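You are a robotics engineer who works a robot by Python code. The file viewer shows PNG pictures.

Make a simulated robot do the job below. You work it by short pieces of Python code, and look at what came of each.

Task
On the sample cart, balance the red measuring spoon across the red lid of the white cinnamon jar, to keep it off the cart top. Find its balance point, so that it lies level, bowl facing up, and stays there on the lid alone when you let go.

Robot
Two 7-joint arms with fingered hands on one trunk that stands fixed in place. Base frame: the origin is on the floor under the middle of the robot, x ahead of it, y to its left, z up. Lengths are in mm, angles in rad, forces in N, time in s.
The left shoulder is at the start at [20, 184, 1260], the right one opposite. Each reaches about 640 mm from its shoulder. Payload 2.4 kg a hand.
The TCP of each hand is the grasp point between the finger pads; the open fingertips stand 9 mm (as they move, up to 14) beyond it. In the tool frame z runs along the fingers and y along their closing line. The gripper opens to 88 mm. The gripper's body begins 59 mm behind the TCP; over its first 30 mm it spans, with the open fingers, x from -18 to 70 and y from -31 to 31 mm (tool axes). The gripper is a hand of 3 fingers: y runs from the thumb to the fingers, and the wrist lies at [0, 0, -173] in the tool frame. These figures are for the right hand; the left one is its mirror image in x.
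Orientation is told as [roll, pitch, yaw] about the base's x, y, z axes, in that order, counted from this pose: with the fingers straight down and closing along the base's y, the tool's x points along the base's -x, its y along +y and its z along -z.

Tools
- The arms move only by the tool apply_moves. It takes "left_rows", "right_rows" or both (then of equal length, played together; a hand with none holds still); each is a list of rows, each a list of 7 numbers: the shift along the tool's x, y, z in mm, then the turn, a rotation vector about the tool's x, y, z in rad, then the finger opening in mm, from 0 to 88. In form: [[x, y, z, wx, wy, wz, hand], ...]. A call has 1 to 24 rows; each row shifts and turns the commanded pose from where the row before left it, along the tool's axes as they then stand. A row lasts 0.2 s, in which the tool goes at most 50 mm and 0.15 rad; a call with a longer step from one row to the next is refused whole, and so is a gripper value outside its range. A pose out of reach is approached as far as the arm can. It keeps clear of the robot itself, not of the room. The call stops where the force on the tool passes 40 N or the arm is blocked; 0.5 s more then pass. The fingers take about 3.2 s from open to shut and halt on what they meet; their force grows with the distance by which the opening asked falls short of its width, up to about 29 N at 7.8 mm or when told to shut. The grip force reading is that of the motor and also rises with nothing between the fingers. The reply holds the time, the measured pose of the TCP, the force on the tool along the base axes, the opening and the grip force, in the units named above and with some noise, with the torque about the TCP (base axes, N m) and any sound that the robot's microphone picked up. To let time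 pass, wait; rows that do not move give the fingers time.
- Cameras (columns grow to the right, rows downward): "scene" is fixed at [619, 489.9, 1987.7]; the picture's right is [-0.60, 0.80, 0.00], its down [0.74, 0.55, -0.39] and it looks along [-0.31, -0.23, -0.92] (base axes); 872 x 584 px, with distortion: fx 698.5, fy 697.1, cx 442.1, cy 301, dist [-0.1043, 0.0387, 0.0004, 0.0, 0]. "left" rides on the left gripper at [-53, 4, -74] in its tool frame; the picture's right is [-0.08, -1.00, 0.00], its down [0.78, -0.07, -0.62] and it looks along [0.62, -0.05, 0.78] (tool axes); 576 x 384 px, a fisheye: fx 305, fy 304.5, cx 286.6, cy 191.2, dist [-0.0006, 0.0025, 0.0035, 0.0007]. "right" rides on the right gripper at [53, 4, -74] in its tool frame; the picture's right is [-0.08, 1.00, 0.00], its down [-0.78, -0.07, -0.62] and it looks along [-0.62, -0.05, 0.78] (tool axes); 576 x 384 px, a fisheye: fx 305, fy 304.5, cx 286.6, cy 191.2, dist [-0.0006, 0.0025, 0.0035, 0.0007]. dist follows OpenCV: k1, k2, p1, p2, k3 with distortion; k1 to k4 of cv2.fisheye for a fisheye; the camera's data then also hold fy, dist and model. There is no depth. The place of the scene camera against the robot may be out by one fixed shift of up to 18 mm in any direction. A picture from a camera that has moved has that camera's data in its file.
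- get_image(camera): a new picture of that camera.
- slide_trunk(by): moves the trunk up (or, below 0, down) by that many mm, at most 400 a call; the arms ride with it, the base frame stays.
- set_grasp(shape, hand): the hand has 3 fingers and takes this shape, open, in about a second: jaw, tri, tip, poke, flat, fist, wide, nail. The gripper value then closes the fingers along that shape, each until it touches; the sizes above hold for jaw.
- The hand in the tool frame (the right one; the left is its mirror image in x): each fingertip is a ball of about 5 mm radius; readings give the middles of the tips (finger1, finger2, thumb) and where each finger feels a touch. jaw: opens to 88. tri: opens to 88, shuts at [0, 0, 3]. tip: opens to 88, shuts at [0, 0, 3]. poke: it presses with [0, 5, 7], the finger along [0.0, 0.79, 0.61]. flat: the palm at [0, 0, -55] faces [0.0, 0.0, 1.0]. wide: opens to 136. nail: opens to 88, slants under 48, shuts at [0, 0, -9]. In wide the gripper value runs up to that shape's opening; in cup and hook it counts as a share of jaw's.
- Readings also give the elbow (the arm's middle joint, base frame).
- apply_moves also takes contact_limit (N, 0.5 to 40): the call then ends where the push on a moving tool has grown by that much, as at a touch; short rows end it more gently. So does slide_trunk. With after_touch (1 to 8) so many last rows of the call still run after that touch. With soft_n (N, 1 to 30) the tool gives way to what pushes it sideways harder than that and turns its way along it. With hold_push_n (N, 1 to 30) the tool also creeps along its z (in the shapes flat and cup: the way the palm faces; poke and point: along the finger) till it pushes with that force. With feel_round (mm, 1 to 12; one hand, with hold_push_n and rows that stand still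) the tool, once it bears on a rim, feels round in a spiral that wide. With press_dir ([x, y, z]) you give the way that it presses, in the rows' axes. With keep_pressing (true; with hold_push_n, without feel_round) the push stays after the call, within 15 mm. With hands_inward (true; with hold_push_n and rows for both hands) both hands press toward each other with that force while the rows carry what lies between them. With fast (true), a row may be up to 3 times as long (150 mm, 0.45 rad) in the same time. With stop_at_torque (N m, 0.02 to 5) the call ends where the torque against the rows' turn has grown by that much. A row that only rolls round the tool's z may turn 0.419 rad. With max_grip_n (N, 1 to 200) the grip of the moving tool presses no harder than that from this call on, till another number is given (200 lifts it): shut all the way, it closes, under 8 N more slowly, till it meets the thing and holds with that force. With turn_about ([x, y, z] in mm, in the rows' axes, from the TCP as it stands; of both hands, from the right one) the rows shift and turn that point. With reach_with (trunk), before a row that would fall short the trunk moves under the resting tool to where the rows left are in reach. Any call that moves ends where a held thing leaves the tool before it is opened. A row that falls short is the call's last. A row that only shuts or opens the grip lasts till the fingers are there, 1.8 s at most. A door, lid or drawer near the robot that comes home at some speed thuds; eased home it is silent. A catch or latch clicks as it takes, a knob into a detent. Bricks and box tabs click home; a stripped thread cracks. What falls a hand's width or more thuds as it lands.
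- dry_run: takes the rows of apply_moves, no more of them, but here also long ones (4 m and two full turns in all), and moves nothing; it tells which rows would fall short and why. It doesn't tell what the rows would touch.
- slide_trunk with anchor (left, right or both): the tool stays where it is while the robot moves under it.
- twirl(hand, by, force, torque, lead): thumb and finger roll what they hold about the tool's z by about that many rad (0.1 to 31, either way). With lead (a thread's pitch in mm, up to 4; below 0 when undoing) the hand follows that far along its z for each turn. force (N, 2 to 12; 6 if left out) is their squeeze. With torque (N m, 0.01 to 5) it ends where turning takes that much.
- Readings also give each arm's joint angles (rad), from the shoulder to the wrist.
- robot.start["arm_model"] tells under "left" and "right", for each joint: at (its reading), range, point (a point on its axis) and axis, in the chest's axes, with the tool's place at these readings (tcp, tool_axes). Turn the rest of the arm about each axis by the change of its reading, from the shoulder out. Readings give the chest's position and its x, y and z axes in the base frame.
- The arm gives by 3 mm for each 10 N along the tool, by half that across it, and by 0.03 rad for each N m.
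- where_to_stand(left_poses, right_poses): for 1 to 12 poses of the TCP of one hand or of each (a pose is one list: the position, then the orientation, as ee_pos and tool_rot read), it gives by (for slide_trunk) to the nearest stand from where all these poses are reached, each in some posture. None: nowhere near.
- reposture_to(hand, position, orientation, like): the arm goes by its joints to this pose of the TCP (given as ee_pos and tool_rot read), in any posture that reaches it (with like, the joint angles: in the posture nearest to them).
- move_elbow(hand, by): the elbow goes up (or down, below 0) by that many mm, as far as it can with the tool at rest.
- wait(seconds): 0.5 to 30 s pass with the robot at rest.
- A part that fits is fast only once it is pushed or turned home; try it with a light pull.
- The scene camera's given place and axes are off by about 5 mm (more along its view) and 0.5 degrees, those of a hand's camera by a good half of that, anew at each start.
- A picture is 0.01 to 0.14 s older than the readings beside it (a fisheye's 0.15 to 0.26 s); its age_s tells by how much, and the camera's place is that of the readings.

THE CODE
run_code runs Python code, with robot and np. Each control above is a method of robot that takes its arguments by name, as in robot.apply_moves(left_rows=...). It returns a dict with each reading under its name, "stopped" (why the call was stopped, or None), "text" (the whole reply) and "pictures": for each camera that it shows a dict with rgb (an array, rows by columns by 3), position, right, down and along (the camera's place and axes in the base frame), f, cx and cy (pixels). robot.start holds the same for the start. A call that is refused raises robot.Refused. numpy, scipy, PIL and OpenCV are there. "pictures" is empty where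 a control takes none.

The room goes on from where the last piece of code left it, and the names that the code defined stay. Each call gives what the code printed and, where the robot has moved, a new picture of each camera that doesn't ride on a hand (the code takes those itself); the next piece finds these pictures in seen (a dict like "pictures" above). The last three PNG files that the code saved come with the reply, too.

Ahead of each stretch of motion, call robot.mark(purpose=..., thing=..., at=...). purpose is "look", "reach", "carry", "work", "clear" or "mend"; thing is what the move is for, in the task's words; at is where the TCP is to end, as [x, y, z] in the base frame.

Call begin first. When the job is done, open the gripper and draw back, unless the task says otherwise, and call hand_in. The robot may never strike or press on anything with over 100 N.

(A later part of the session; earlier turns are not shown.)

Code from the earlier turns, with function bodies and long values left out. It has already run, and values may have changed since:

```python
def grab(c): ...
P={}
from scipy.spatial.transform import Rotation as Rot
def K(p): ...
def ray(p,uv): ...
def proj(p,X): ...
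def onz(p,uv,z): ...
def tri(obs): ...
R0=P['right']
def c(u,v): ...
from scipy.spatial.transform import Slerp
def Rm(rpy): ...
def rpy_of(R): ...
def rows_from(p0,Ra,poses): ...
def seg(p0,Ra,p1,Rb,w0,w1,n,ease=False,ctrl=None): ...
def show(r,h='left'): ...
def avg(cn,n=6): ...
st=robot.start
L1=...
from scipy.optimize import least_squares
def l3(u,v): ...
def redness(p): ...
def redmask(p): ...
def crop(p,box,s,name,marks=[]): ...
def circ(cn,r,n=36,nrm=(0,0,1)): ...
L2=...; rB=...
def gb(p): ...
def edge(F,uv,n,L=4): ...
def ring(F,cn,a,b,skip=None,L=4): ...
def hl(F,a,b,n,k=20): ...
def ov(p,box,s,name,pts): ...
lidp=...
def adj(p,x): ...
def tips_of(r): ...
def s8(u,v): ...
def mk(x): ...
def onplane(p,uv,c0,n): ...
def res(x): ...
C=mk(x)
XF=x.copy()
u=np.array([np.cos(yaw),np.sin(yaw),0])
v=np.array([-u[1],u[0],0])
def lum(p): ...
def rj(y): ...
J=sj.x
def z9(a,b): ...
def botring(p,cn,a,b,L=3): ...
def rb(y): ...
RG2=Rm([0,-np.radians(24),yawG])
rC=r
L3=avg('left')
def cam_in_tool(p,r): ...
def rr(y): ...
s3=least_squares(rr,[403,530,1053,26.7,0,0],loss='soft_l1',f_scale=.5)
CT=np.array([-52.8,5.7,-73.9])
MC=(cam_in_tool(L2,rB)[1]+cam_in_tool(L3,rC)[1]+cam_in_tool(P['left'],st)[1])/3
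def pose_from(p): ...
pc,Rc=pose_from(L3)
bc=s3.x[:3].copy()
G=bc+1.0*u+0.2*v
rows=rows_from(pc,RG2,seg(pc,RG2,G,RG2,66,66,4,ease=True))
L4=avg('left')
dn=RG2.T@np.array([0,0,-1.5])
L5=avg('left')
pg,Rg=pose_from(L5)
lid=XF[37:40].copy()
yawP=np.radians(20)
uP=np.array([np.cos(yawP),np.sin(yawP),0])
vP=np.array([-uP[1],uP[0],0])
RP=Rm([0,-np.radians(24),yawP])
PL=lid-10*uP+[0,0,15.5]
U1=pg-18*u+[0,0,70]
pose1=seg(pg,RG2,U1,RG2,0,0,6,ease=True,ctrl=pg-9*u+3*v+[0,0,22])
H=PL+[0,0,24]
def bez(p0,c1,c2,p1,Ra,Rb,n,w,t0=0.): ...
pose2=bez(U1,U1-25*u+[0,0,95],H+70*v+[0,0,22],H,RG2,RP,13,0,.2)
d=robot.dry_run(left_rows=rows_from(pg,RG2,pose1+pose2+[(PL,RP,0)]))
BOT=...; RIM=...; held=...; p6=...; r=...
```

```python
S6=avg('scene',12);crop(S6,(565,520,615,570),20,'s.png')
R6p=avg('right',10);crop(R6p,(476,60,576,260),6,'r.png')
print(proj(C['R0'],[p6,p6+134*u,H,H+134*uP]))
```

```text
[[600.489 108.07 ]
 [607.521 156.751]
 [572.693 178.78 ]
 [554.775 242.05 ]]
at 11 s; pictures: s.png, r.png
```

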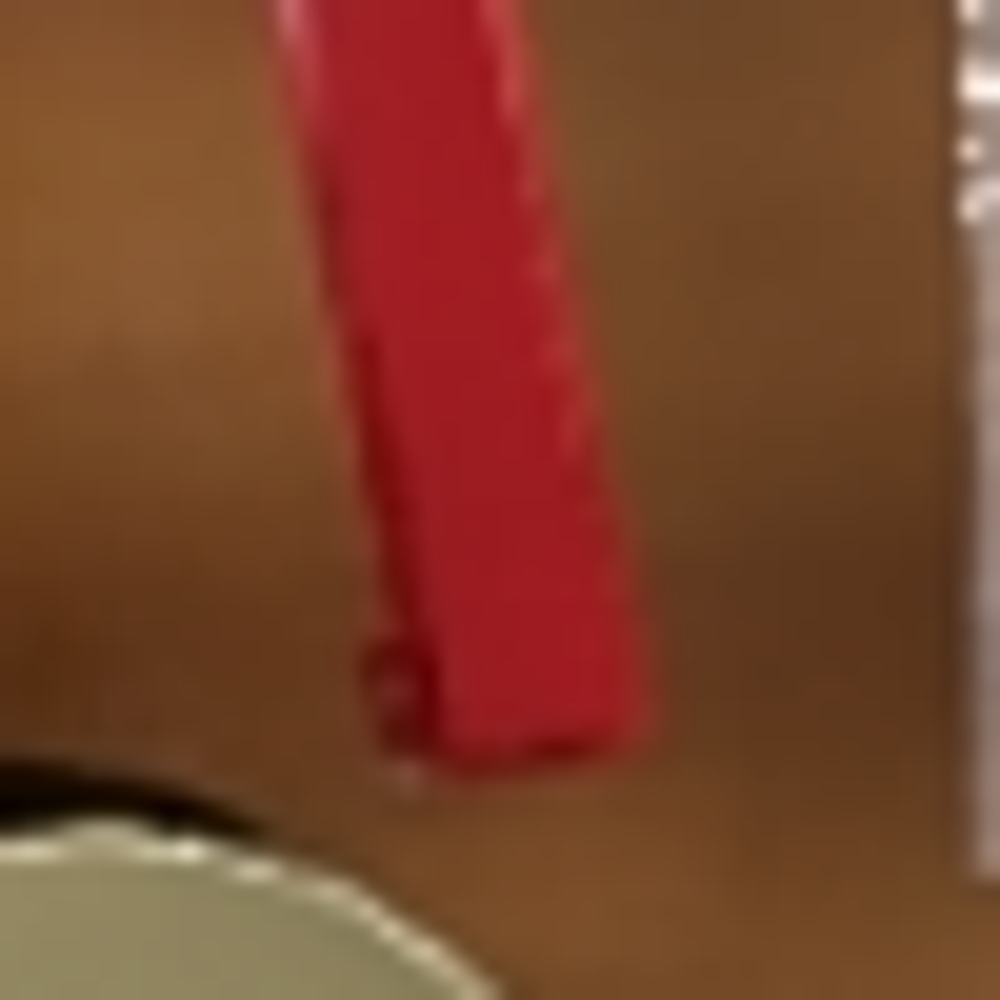

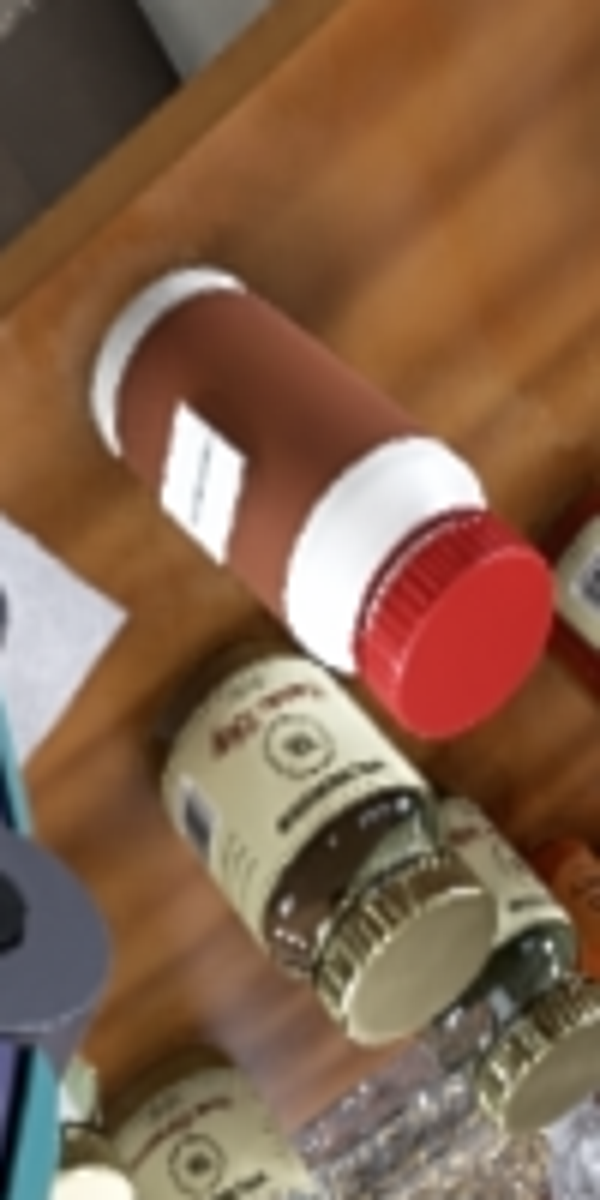

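```python
PL=lid-54*uP+1*vP+[0,0,4]
H=PL+[0,0,24]
pose2=bez(p6,p6-30*u+[0,0,85],H+55*v+[0,0,20],H,RG2,RP,13,0,.2)
for q,R_,w in pose2:
    e=q+R_@RG2.T@(134*u);print(q.round(),e.round(),'salsa gap',round(np.linalg.norm(e[:2]-J[:2])-36-7),'bean gap',round(np.linalg.norm(e[:2]-[595,445])-44))
d=robot.dry_run(left_rows=rows_from(p6,RG2,pose2+[(PL,RP,0)]));print(d['text'])
if 'every row is in reach' in d['text']:
    robot.mark(purpose='carry',thing='red measuring spoon',at=[float(a) for a in PL.round(1)])
    r=robot.apply_moves(left_rows=rows_from(p6,RG2,pose2));show(r)
    L7=avg('left',8);C['L7']=adj(L7,XF[6:12]);p7,R7=pose_from(L7);print(H,p7)
    crop(C['L7'],(100,0,476,300),4,'l.png',[(held(RIM,p7,R7),(0,255,0)),(held(BOT,p7,R7),(0,255,255)),(circ(lid,26),(255,255,0))])
    S7=avg('scene',10);crop(S7,(380,320,520,480),7,'s.png')
    R7p=avg('right',12);crop(R7p,(496,110,576,240),10,'r.png')
```

```text
[ 388.  516. 1129.] [ 484.  610. 1129.] salsa gap 7 bean gap 155
[ 385.  510. 1143.] [ 481.  604. 1143.] salsa gap 10 bean gap 152
[ 382.  501. 1157.] [ 478.  596. 1157.] salsa gap 14 bean gap 147
[ 380.  489. 1172.] [ 478.  580. 1172.] salsa gap 18 bean gap 135
[ 379.  473. 1185.] [ 482.  559. 1185.] salsa gap 27 bean gap 117
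[ 379.  455. 1195.] [ 486.  535. 1195.] salsa gap 42 bean gap 97
[ 381.  436. 1203.] [ 493.  510. 1203.] salsa gap 61 bean gap 77
[ 385.  417. 1207.] [ 501.  485. 1207.] salsa gap 83 bean gap 58
[ 390.  399. 1209.] [ 509.  461. 1209.] salsa gap 104 bean gap 43
[ 397.  384. 1208.] [ 518.  440. 1208.] salsa gap 123 bean gap 33
[ 403.  372. 1206.] [ 527.  423. 1206.] salsa gap 140 bean gap 27
[ 409.  364. 1203.] [ 535.  411. 1203.] salsa gap 152 bean gap 25
[ 414.  359. 1201.] [ 540.  403. 1201.] salsa gap 160 bean gap 25
every row is in reach
left fingertips at the last pose, as now bent (base frame): [[412.0, 385.0, 1178.0], [399.0, 380.0, 1171.0], [425.0, 329.0, 1174.0]]
t 14.1 stopped None
  left_ee_pos [413.4, 358.0, 1201.2]
  left_tool_rot [0.005, -0.414, 0.352]
  left_wrist_force [0.2, 0.7, -0.6]
  left_torque [0.03, 0.04, 0.02]
  left_width 40.3
  left_finger_force 4.8
  left_shape jaw
  left_fingertips [[-7.9, 22.6, 3.7], [8.2, 24.0, 3.1], [-0.4, -27.9, 2.3]]
  left_touch [[-5.4, 21.3, 1.2], [5.5, 22.4, 2.7], [0.3, -24.8, -3.2]]
  left_joint angles [1.909, -0.3, -1.51, 1.489, 1.56, -1.358, 0.71]
  left_elbow [243.0, 139.0, 1336.6]
  left joints allow a turn about the tool's z of [3.665, -2.269]
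  chest position [0.5, -0.2, 1260.0]
[ 413.855  358.905 1201.049] [ 414.994  358.191 1200.857]
at 14 s; pictures: scene, l.png, s.png, r.png
```

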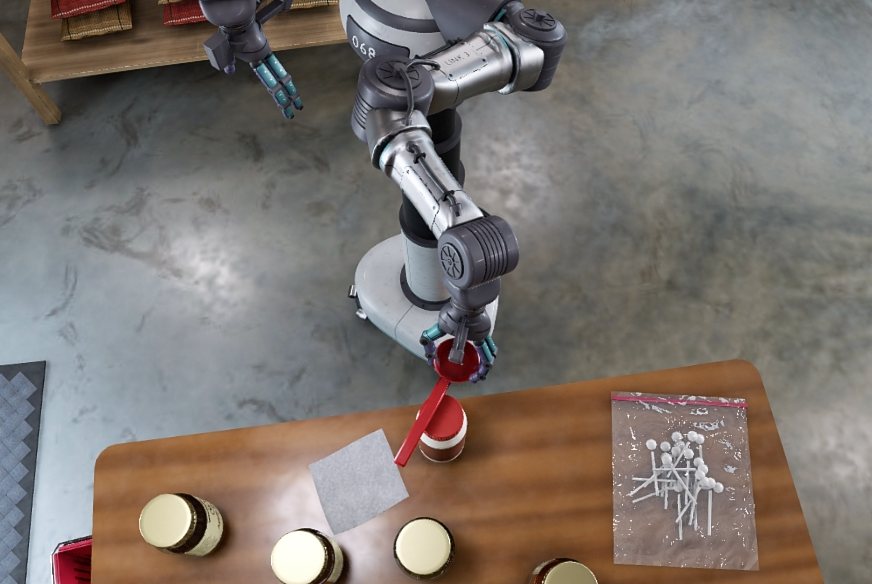

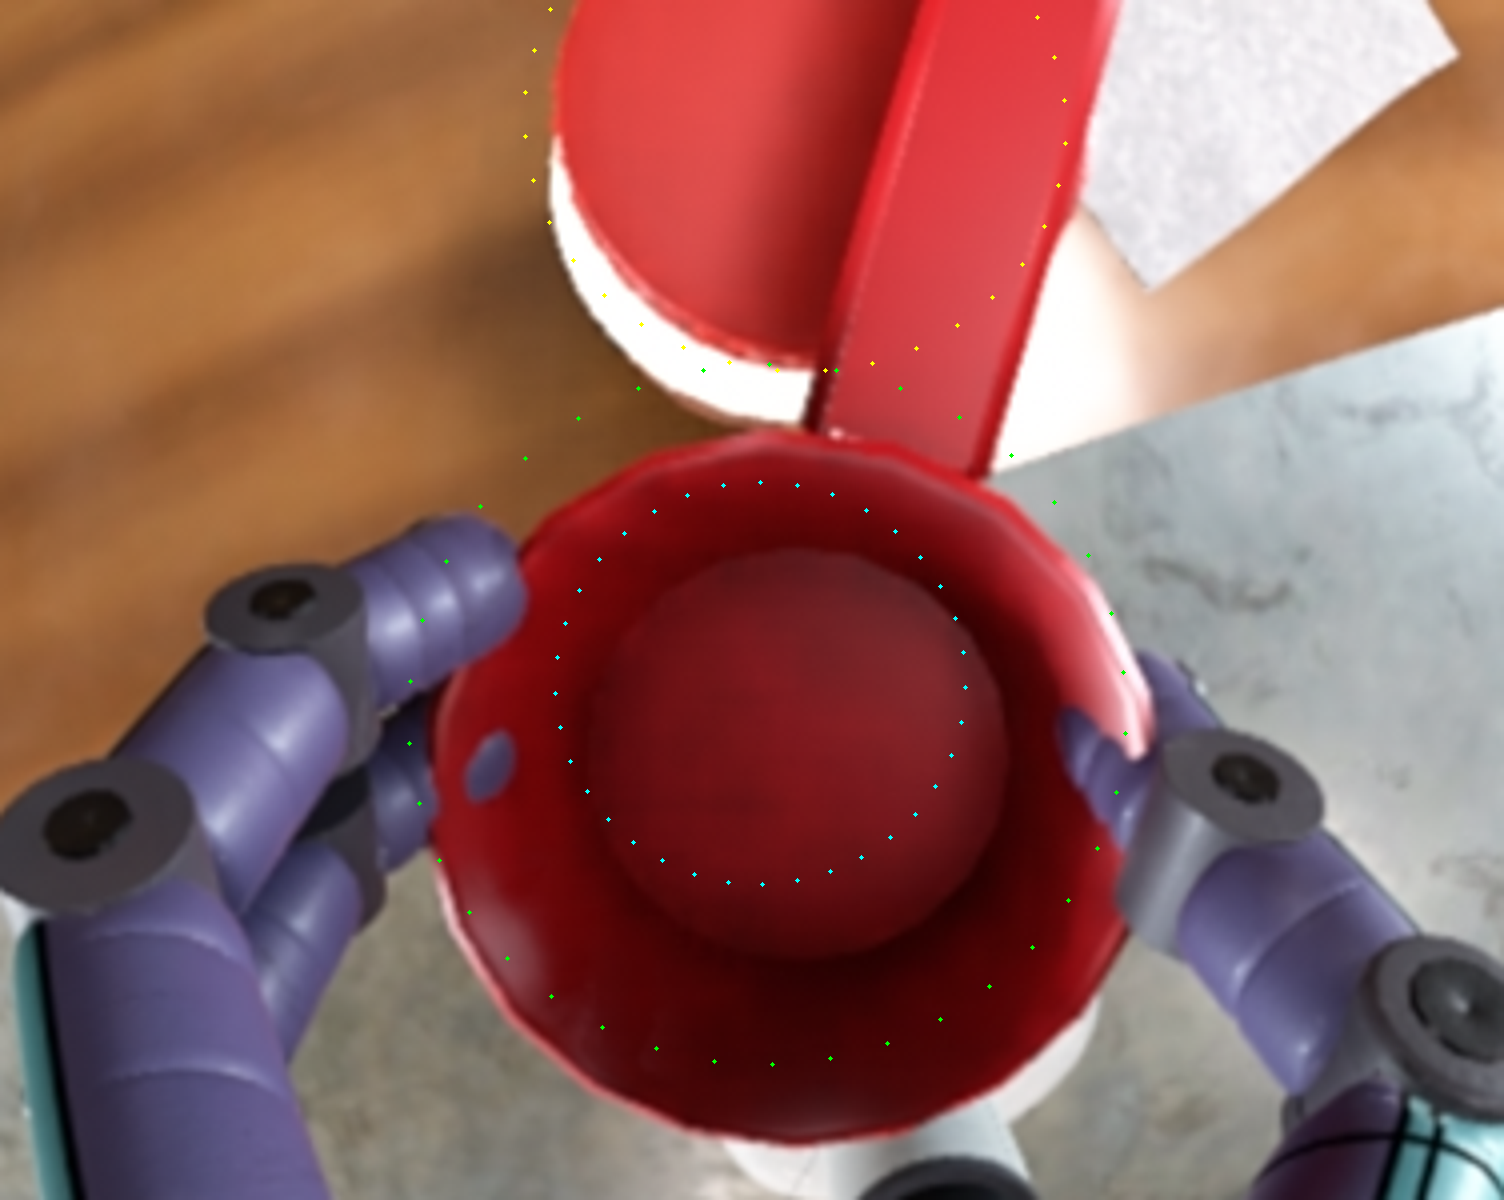

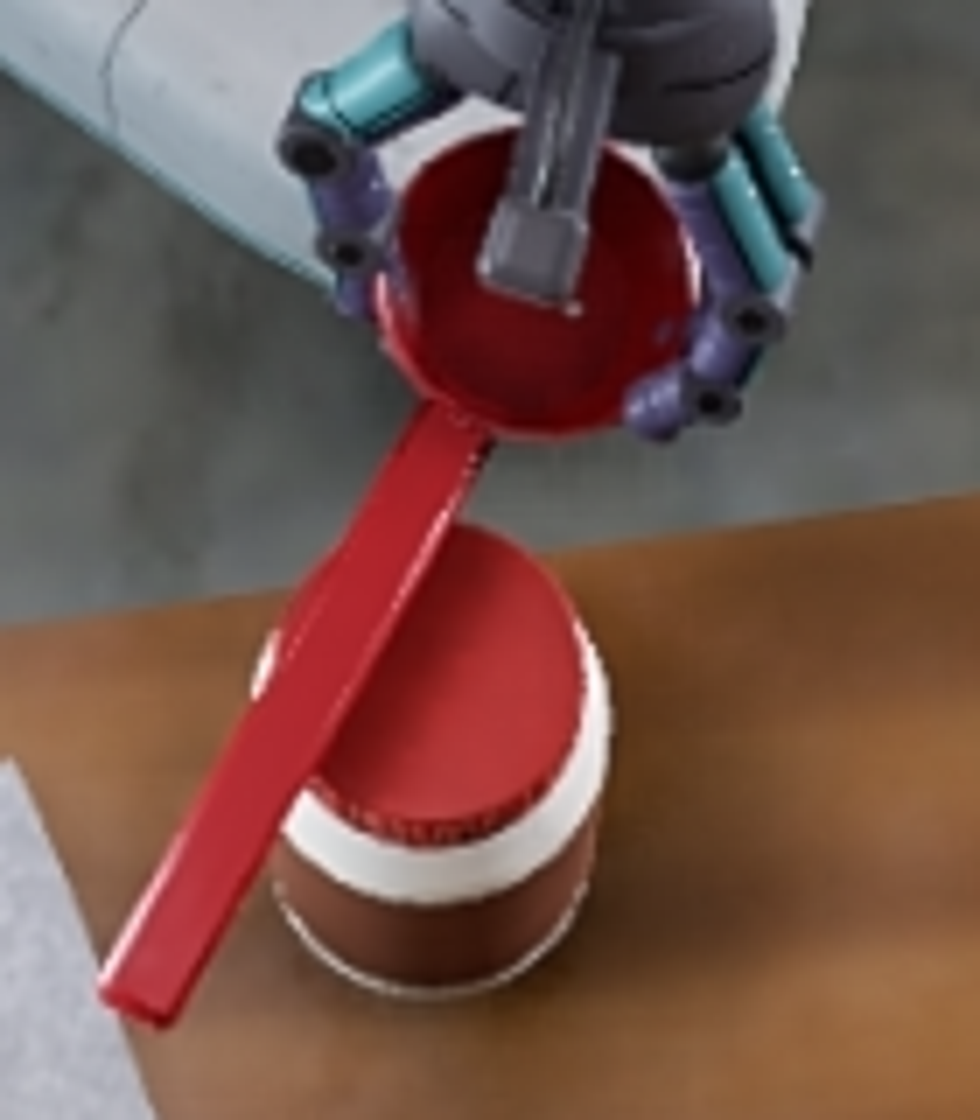

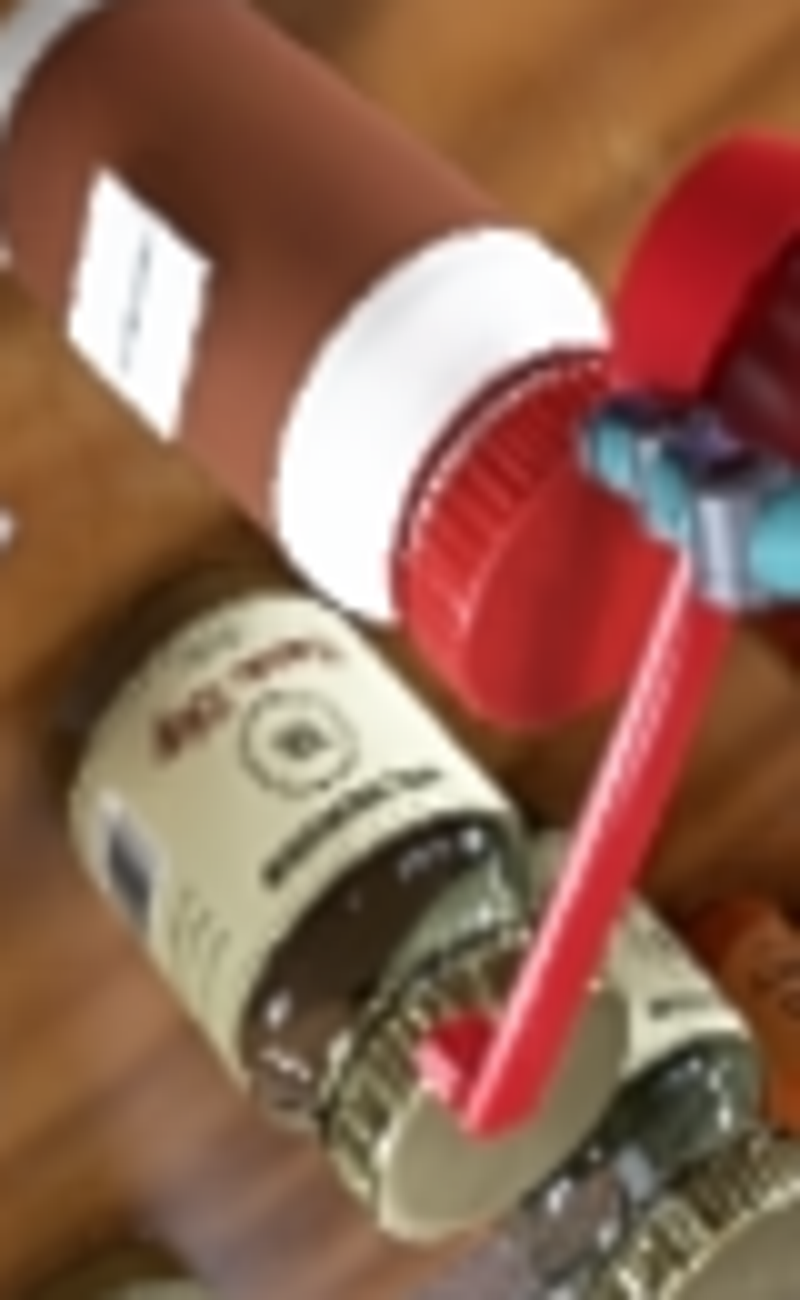

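```python
L7b=avg('left',8);C['L7']=adj(L7b,XF[6:12]);p7,R7=pose_from(L7b);print(p7,rpy_of(R7),np.abs(L7b['rgb'].astype(float)-L7['rgb']).mean())
C['S7']=adj(S7,XF[0:6]);C['R7']=adj(R7p,XF[12:18]);print(R7p['position'],R0['position'])
crop(L7b,(190,90,410,300),6,'l.png');crop(L7b,(220,0,400,130),7,'l2.png');crop(R7p,(526,150,576,235),14,'r.png')
```

```text
[ 414.994  358.191 1200.857] [ 0.004 -0.415  0.35 ] 2.991970486111111
[ 272.7   21.4 1433. ] [ 272.2   21.3 1433.3]
at 14 s; pictures: l.png, l2.png, r.png
```

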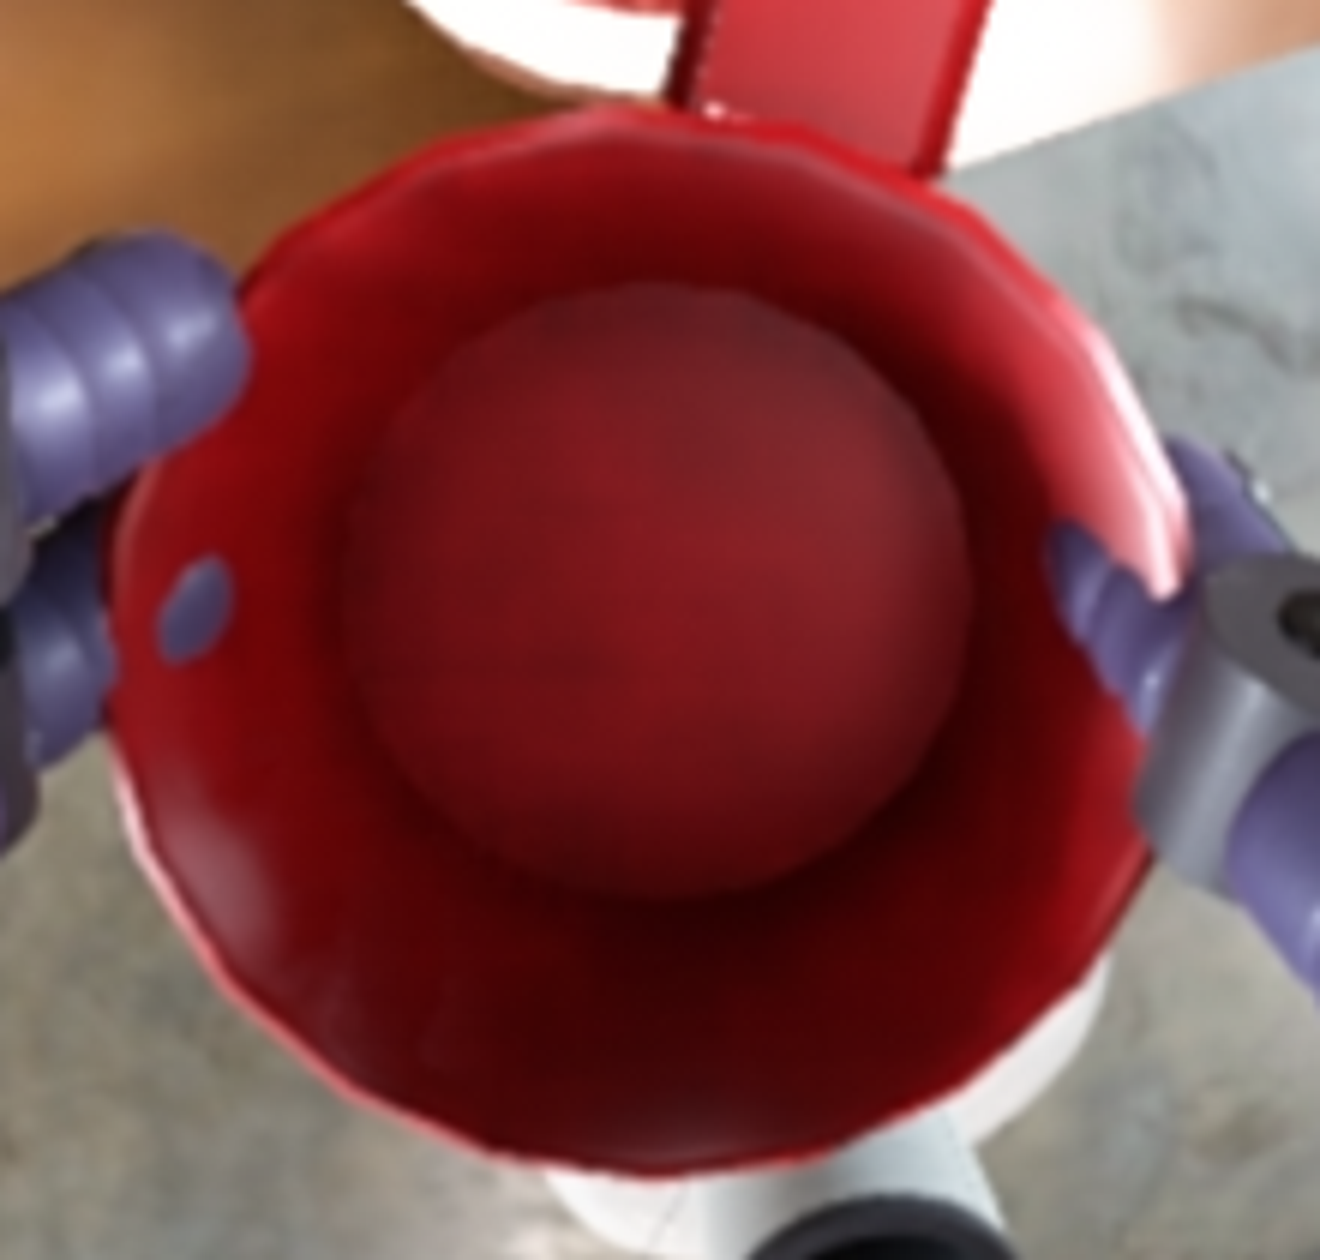

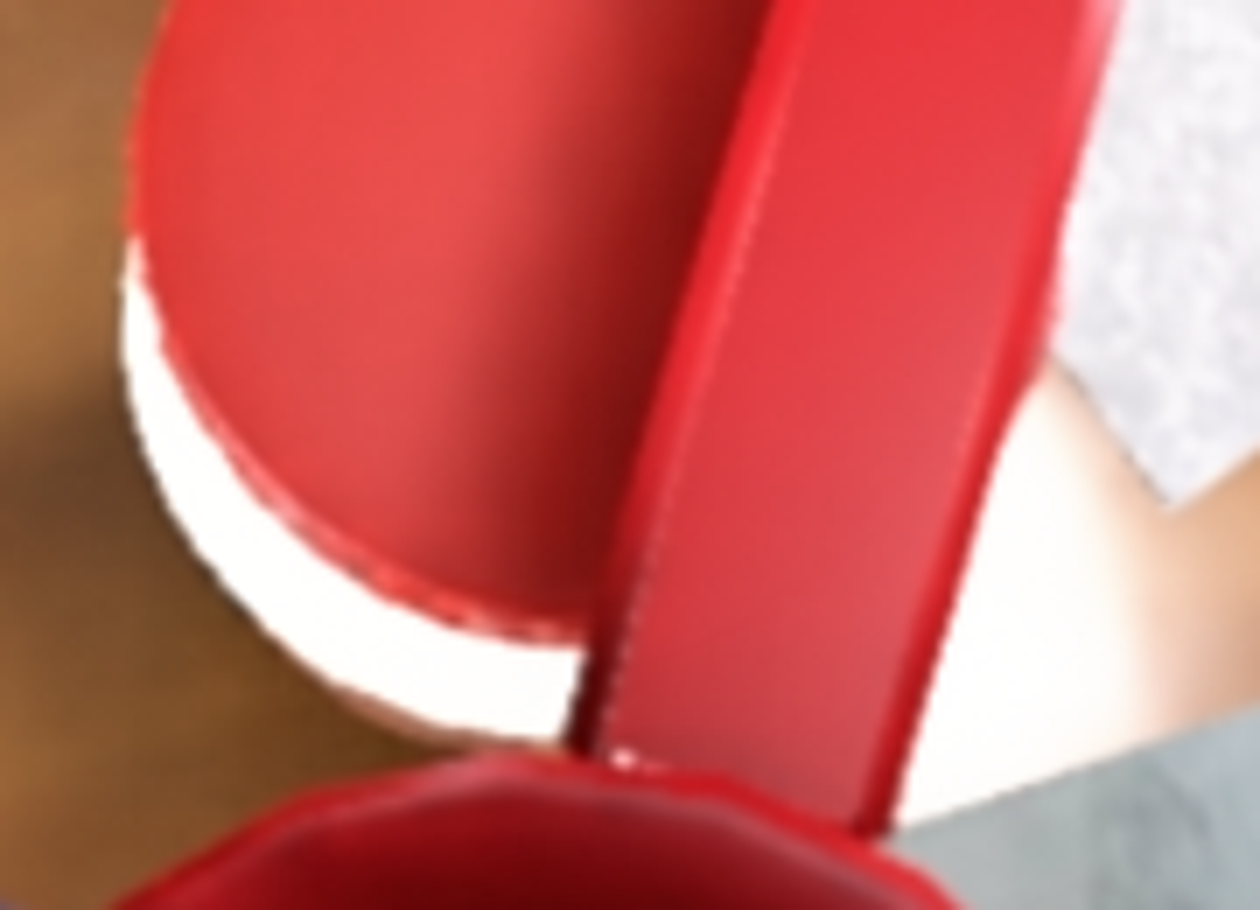

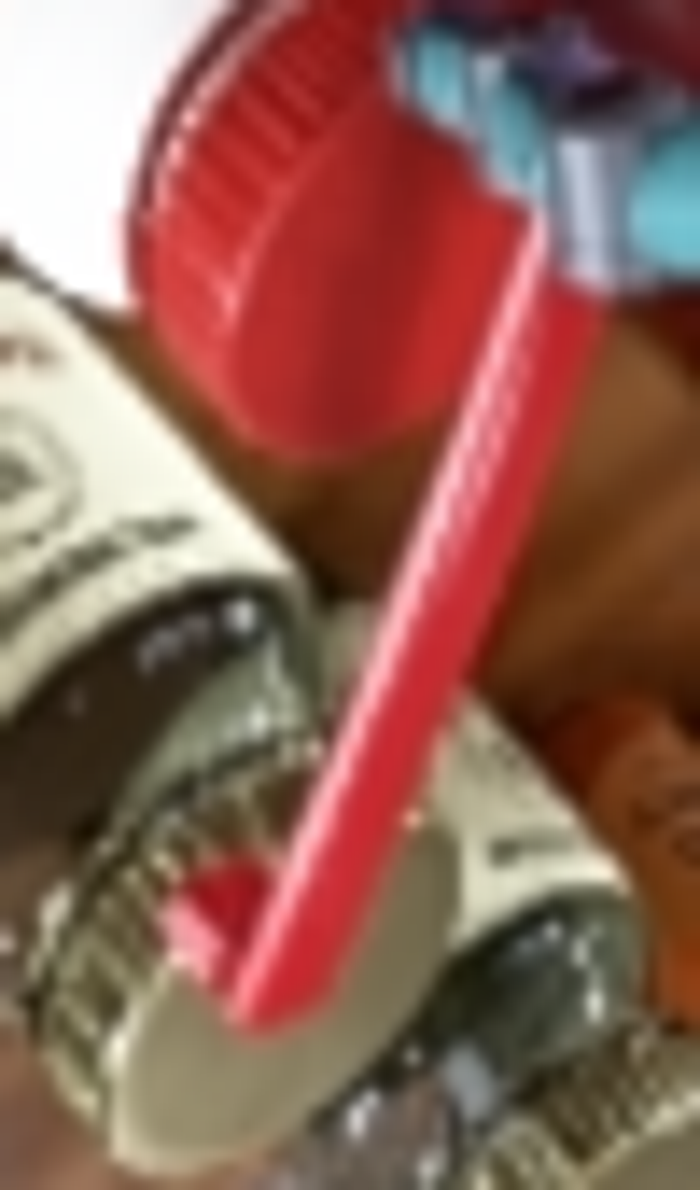

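```python
def cp(o,s,P_): return (np.array(P_,float)+.5)/s-.5+np.array(o)
def line_res(p,uv,a,d):
    n=np.cross(a-p['position'],d);n/=np.linalg.norm(n);return ray(p,np.atleast_2d(uv))@n*p['f']
def circ_res(p,uv,cn,n,rad):
    X=onplane(p,uv,cn,n);d=X-cn;Y=cn+d/np.linalg.norm(d,axis=1,keepdims=True)*rad
    t=proj(p,Y+.1*np.cross(n,Y-cn)/rad)-proj(p,Y);t/=np.linalg.norm(t,axis=1,keepdims=True);e=uv-proj(p,Y)
    return e[:,0]*t[:,1]-e[:,1]*t[:,0]
O={'rimL':cp((190,90),6,[(245,290),(305,215),(415,145),(590,103),(790,120),(960,193),(1060,295),(1125,375),(1188,510),(1150,865),(1085,985),(960,1095),(820,1158),(650,1182),(490,1160),(350,1100),(225,995),(130,850),(105,720),(107,540)]),
'floorL':cp((190,90),6,[(650,282),(760,297),(850,338),(925,420),(962,505),(973,590),(950,720),(890,810),(790,877),(670,900),(530,870),(420,795),(345,670),(335,560),(400,395),(520,310)]),
'hlL':cp((220,0),7,[(560,745),(588,655),(670,360),(772,5)]),'hrL':cp((220,0),7,[(890,830),(940,640),(990,470),(1075,170),(1120,10)]),
'hrS':cp((380,320),7,[(420,402),(350,530),(245,712),(100,985)]),'hlS':cp((380,320),7,[(495,445),(440,545),(290,810),(172,1020)]),'endS':cp((380,320),7,[(134,1010)]),
'rimS':cp((380,320),7,[(450,143),(400,200),(660,190),(698,265),(550,437),(385,345)]),
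'loR':cp((526,150),14,[(525,225),(400,560),(275,880)]),'upR':cp((526,150),14,[(605,320),(470,680),(335,995)]),'endR':cp((526,150),14,[(294,1020)]),
'botR':cp((496,110),10,[(612,330),(640,230)]),'rimR':cp((496,110),10,[(705,390),(750,290),(795,235)])}
lidL=cp((220,0),7,[(160,10),(130,130),(137,240),(165,360),(240,490),(350,585),(470,635),(580,648),(1050,350),(1020,410)])
def sres(y):
    o_=y[:3];Q=Rot.from_euler('xyz',y[3:6]).as_matrix();ex,ey,ez=Q.T;h1,h2,Lh=y[6:9];lc=y[9:12]
    pL,pS,pR=dict(C['L7']),dict(C['S7']),dict(C['R7']);pS['position']=pS['position']+y[12:15];pR['position']=pR['position']+y[15:18]
    m=o_-ez*(h1+h2)/2;w=7.1;Z=np.array([0,0,1.])
    return np.concatenate([circ_res(pL,O['rimL'],o_,ez,26.5)/.6,circ_res(pL,O['floorL'],o_-17.7*ez,ez,17.8)/.8,
      line_res(pL,O['hlL'],m+w*ey,ex)/.8,line_res(pL,O['hrL'],m-w*ey,ex)/.8,line_res(pS,O['hlS'],m+w*ey,ex)/.5,line_res(pS,O['hrS'],m-w*ey,ex)/.5,
      (proj(pS,m+Lh*ex)-O['endS'][0])/.5,circ_res(pS,O['rimS'],o_,ez,26.5)/.5,
      line_res(pR,O['loR'],o_-(h2-.5)*ez-(w-.5)*ey,ex)/.5,line_res(pR,O['upR'],o_-(h1+.5)*ez+(w-.5)*ey,ex)/.5,(proj(pR,o_-h1*ez+(Lh-.5)*ex)-O['endR'][0])/.8,
      circ_res(pR,O['botR'],o_-19*ez,ez,19)/1.,circ_res(pR,O['rimR'],o_,ez,26)/1.,
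      circ_res(pL,lidL,lc-[0,0,1],Z,26.2)/.8,circ_res(pS,lidp['S'],lc,Z,26)/.5,circ_res(pR,lidp['R0'],lc,Z,26)/.6,y[12:18]/1.5,[(lc[2]-1173)/1.5,(Lh-135)/2]])
ss=least_squares(sres,[410,356,1205,0,0,.17,2,7,134,*lid,0,0,0,0,0,0],x_scale='jac');y7=ss.x
print(y7,'\n',np.sqrt(np.diag(np.linalg.inv(ss.jac.T@ss.jac))),np.degrees(y7[3:6]),ss.fun.round(1))
for tb in (1.,1.5,2.,2.5):
    print(tb,[round((14*111*th*79.5+14*8*(17-th)*131)/(14*111*th+14*8*(17-th)+3900*tb)) for th in(3,4,5,6)])
```

```text
[ 410.493  354.659 1208.363   -0.1      0.011    0.155    3.161    9.202
  133.813  466.307  374.21  1172.873    1.091   -1.008    0.225    1.601
   -1.063   -0.921] 
 [0.071 0.09  0.142 0.007 0.006 0.002 0.815 0.754 0.573 0.144 0.135 0.487
 0.411 0.29  1.346 0.77  1.105 0.857] [-5.746  0.658  8.888] [ 3.9 -0.5 -1.9 -1.1 -0.8 -1.3  2.3  1.1 -0.2  2.1 -0.5 -0.4  0.1  0.3
 -0.2 -0.9 -1.  -1.7  1.7  1.3  0.1 -0.4 -1.5 -1.  -0.4 -0.  -1.  -1.3
 -1.  -0.   0.7  0.1 -1.1 -1.2 -1.6 -0.1  0.8  1.2  0.6  0.1 -0.5 -1.3
 -1.  -0.4  0.1  0.1  0.1  1.2  1.7 -0.1 -0.4  0.5 -1.3 -0.3 -0.2 -0.8
  1.2  0.8 -0.8  0.3 -1.2 -0.8  0.1 -0.1 -0.2 -0.5 -0.4 -0.3  0.5 -0.9
 -1.8  0.3 -0.1  0.2 -1.9  0.   2.1  1.5  0.  -1.  -0.9  0.1 -0.3  0.6
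  1.6 -0.5 -0.  -0.1 -0.2 -0.4 -0.5 -0.3 -0.4 -0.4  0.7 -0.7  0.1  1.1
 -0.7 -0.6 -0.1 -0.6]
1.0 [57, 59, 61, 62]
1.5 [48, 51, 53, 55]
2.0 [41, 44, 47, 49]
2.5 [36, 39, 42, 44]
at 14 s; pictures: none, as the robot has not moved
```

```python
def target(y,p,R,lc,gap,s=53.,h2=9.2):
    Q=Rot.from_euler('xyz',y[3:6]).as_matrix();Qt=Rot.from_euler('xyz',[0,0,y[5]]).as_matrix()
    ot=lc+[0,0,gap]-Qt@np.array([s,0,-h2]);D=Qt@Q.T
    return ot+D@(p-y[:3]),D@R,ot,Qt
lc=y7[9:12].copy()
pt,Rt,ot,Qt=target(y7,p7,R7,lc,5.5);print(pt,rpy_of(Rt))
rows=rows_from(p7,R7,seg(p7,R7,pt,Rt,0,0,6,ease=True,ctrl=pt+[0,0,13]))
d=robot.dry_run(left_rows=rows);print(d['text'])
def model(o_,Q):
    ex,ey,ez=Q.T;s_=np.arange(28,135,5.)
    return [(circ(o_,26.5,36,ez),(0,255,0)),(circ(o_-17.7*ez,17.8,36,ez),(0,255,255)),(np.vstack([o_-6.2*ez+np.outer(s_,ex)+k*7.1*ey for k in(1,-1)]),(0,255,0))]
if 'every row is in reach' in d['text']:
    robot.mark(purpose='carry',thing='red measuring spoon',at=[float(a) for a in (pt-[0,0,5.5]).round(1)])
    r=robot.apply_moves(left_rows=rows);show(r)
    L8=avg('left',6);C['L8']=adj(L8,XF[6:12]);p8,R8=pose_from(L8);print(pt,p8)
    crop(C['L8'],(100,0,476,300),4,'l.png',model(ot,Qt)+[(circ(lc,26),(255,255,0))])
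    S8=adj(avg('scene',6),XF[0:6]);S8['position']=S8['position']+y7[12:15];crop(S8,(380,320,520,490),7,'s.png',model(ot,Qt))
    R8p=adj(avg('right',8),XF[12:18]);R8p['position']=C['R7']['position']+y7[15:18];crop(R8p,(496,110,576,240),10,'r.png',model(ot,Qt))
```

```text
[ 418.417  370.289 1180.442] [ 0.111 -0.444  0.305]
every row is in reach
left fingertips at the last pose, as now bent (base frame): [[417.0, 394.0, 1183.0], [403.0, 392.0, 1176.0], [427.0, 344.0, 1176.0]]
t 15.6 stopped None
  left_ee_pos [416.9, 369.8, 1181.8]
  left_tool_rot [0.105, -0.451, 0.308]
  left_wrist_force [0.2, -0.6, 1.0]
  left_torque [-0.02, 0.01, 0.0]
  left_width 40.3
  left_finger_force 4.5
  left_shape jaw
  left_fingertips [[-7.9, 22.6, 3.7], [8.2, 24.0, 3.1], [-0.4, -27.9, 2.3]]
  left_touch [[-6.0, 20.6, 2.4], [5.4, 22.5, 3.2], [0.3, -24.5, -3.8]]
  left_joint angles [1.831, -0.323, -1.524, 1.52, 1.613, -1.255, 0.667]
  left_elbow [248.1, 133.8, 1320.6]
  left joints allow a turn about the tool's z of [3.665, -2.269]
  chest position [0.5, 0.4, 1258.7]
[ 418.417  370.289 1180.442] [ 416.803  369.52  1181.332]
at 16 s; pictures: scene, l.png, s.png, r.png
```

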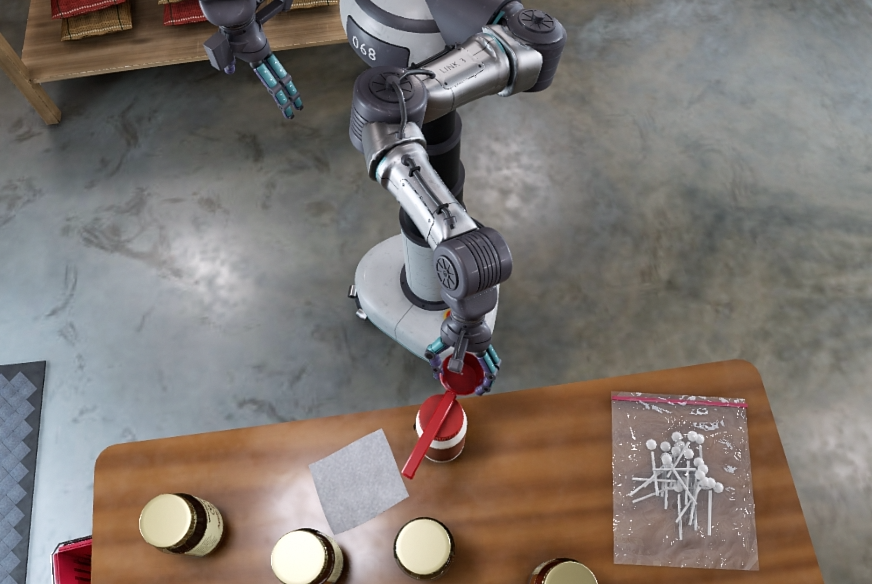

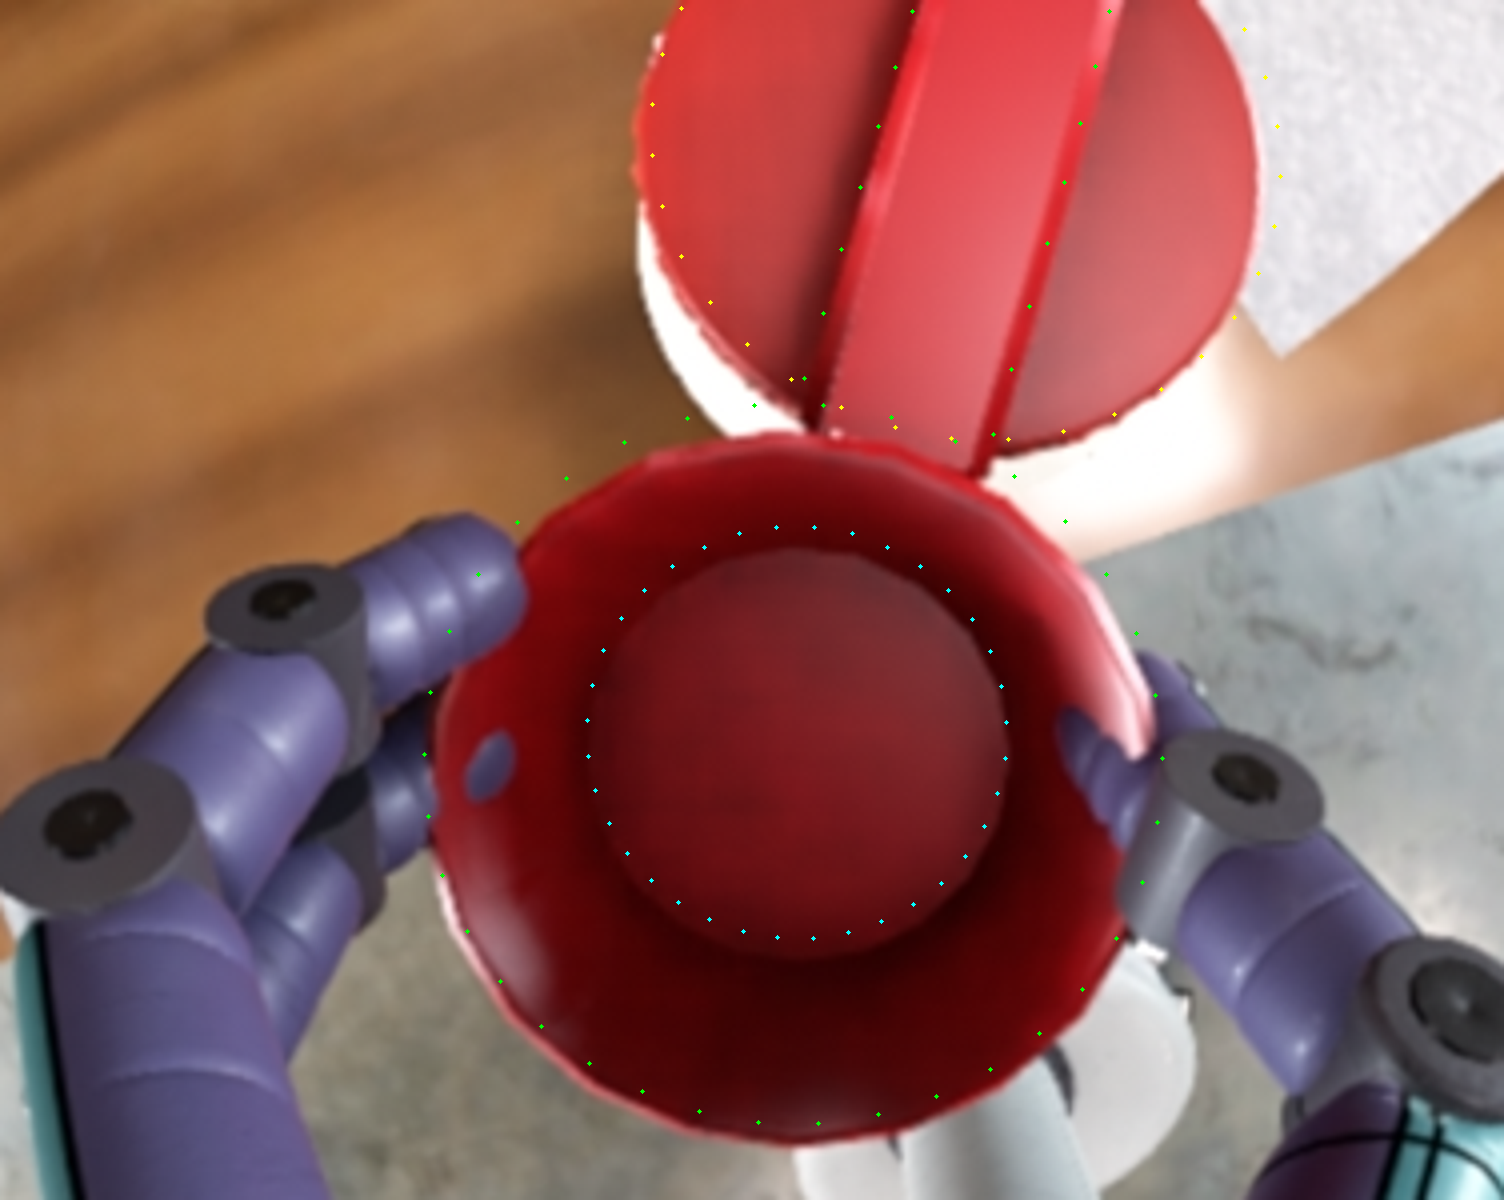

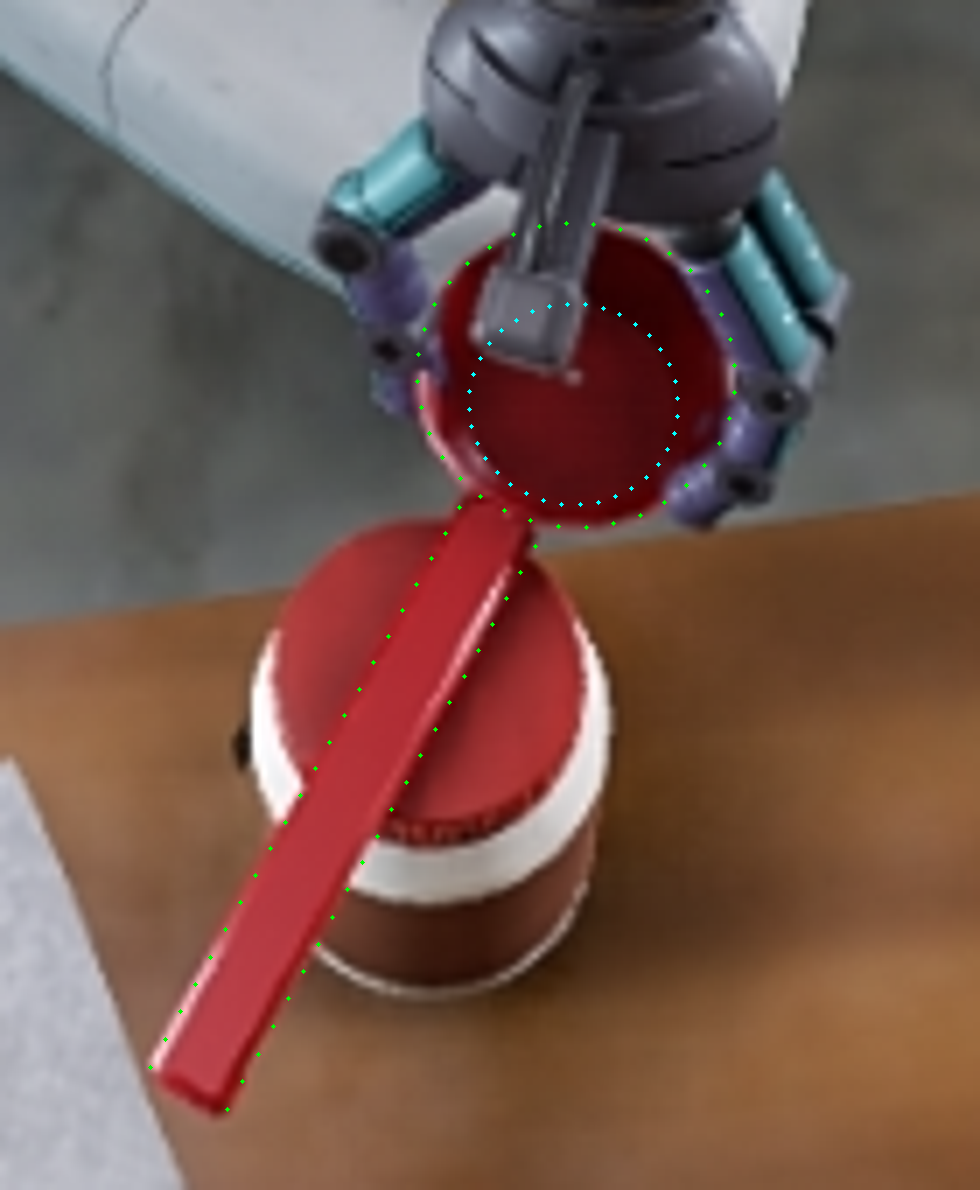

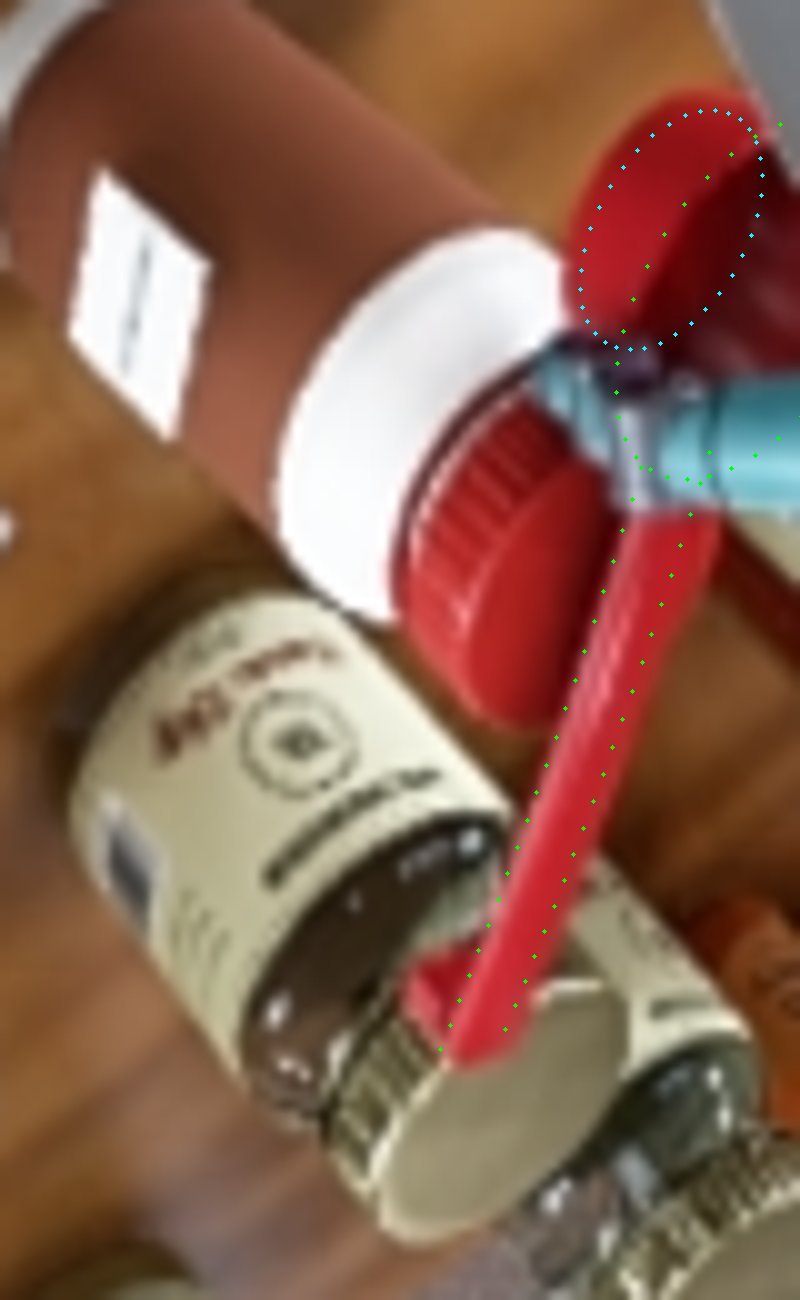

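```python
def lidfit(p,l0,skipdir):
    A_=p['rgb'].astype(float);F=A_[...,1]/(A_[...,0]+10)*200;o=[]
    cn=proj(p,l0)
    for X in circ(l0,26.2,72):
        d=(X-l0)/26.2
        if abs(d@skipdir)>.85: continue
        uv=proj(p,X);e=edge(F,uv,uv-cn,8)
        if e is not None: e=edge(F,e,uv-cn,3)
        if e is not None:o.append(e)
    o=np.array(o)
    s=least_squares(lambda y:circ_res(p,o,y-[0,0,1],np.array([0,0,1.]),26.2),l0,loss='soft_l1');return s.x,np.std(s.fun),len(o)
l8,e8,n8=lidfit(C['L8'],lc,Qt[:,0]);print(l8,e8,n8)
Q7=Rot.from_euler('xyz',y7[3:6]).as_matrix();oT=R7.T@(y7[:3]-p7);QT=R7.T@Q7
o8=p8+R8@oT;Q8=R8@QT;print('spoon rpy',np.degrees(Rot.from_matrix(Q8).as_euler('xyz')),'lid in spoon frame',Q8.T@(l8-o8))
lt=np.array([*(0.7*l8[:2]+0.3*lc[:2]),(l8[2]+lc[2])/2])
y8=np.r_[o8,Rot.from_matrix(Q8).as_euler('xyz')]
pt,Rt,ot,Qt=target(y8,p8,R8,lt,0.0);print(pt-p8)
rows=rows_from(p8,R8,seg(p8,R8,pt,Rt,0,0,6,ctrl=pt+[0,0,2]))
r=robot.apply_moves(left_rows=rows,contact_limit=2);show(r)
L9=avg('left',6);C['L9']=adj(L9,XF[6:12]);p9,R9=pose_from(L9);print(pt,p9)
o9=p9+R9@oT;Q9=R9@QT;l9=lidfit(C['L9'],l8,Qt[:,0]);print(l9,Q9.T@(l9[0]-o9))
crop(C['L9'],(100,0,476,300),4,'l.png',model(o9,Q9)+[(circ(l9[0],26),(255,255,0))])
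R9p=adj(avg('right',8),XF[12:18]);R9p['position']=C['R7']['position']+y7[15:18];crop(R9p,(496,110,576,240),10,'r.png',model(o9,Q9))
```

```text
[ 464.648  374.945 1171.787] 0.4791975645568397 33
spoon rpy [-0.239 -0.34   8.897] lid in spoon frame [ 53.13    1.527 -16.97 ]
[ 0.453  1.276 -6.933]
t 17.3 stopped None
  left_ee_pos [417.7, 371.7, 1173.6]
  left_tool_rot [0.114, -0.448, 0.306]
  left_wrist_force [0.8, 0.1, -0.3]
  left_torque [0.0, 0.0, 0.0]
  left_width 39.9
  left_finger_force 5.3
  left_shape jaw
  left_fingertips [[-7.9, 22.6, 3.7], [8.2, 24.0, 3.1], [-0.4, -27.9, 2.3]]
  left_touch [[-5.8, 20.3, 1.5], [6.6, 22.2, 1.5], [0.0, -24.8, -4.0]]
  left_joint angles [1.819, -0.319, -1.513, 1.518, 1.62, -1.236, 0.661]
  left_elbow [248.6, 134.4, 1318.1]
  left joints allow a turn about the tool's z of [3.665, -2.269]
  chest position [0.4, 0.3, 1258.7]
[ 417.256  370.796 1174.399] [ 417.206  370.922 1173.387]
(array([ 464.536,  374.038, 1173.802]), np.float64(0.47656772272804027), 33) [52.319 -0.756 -6.821]
at 17 s; pictures: scene, l.png, r.png
```

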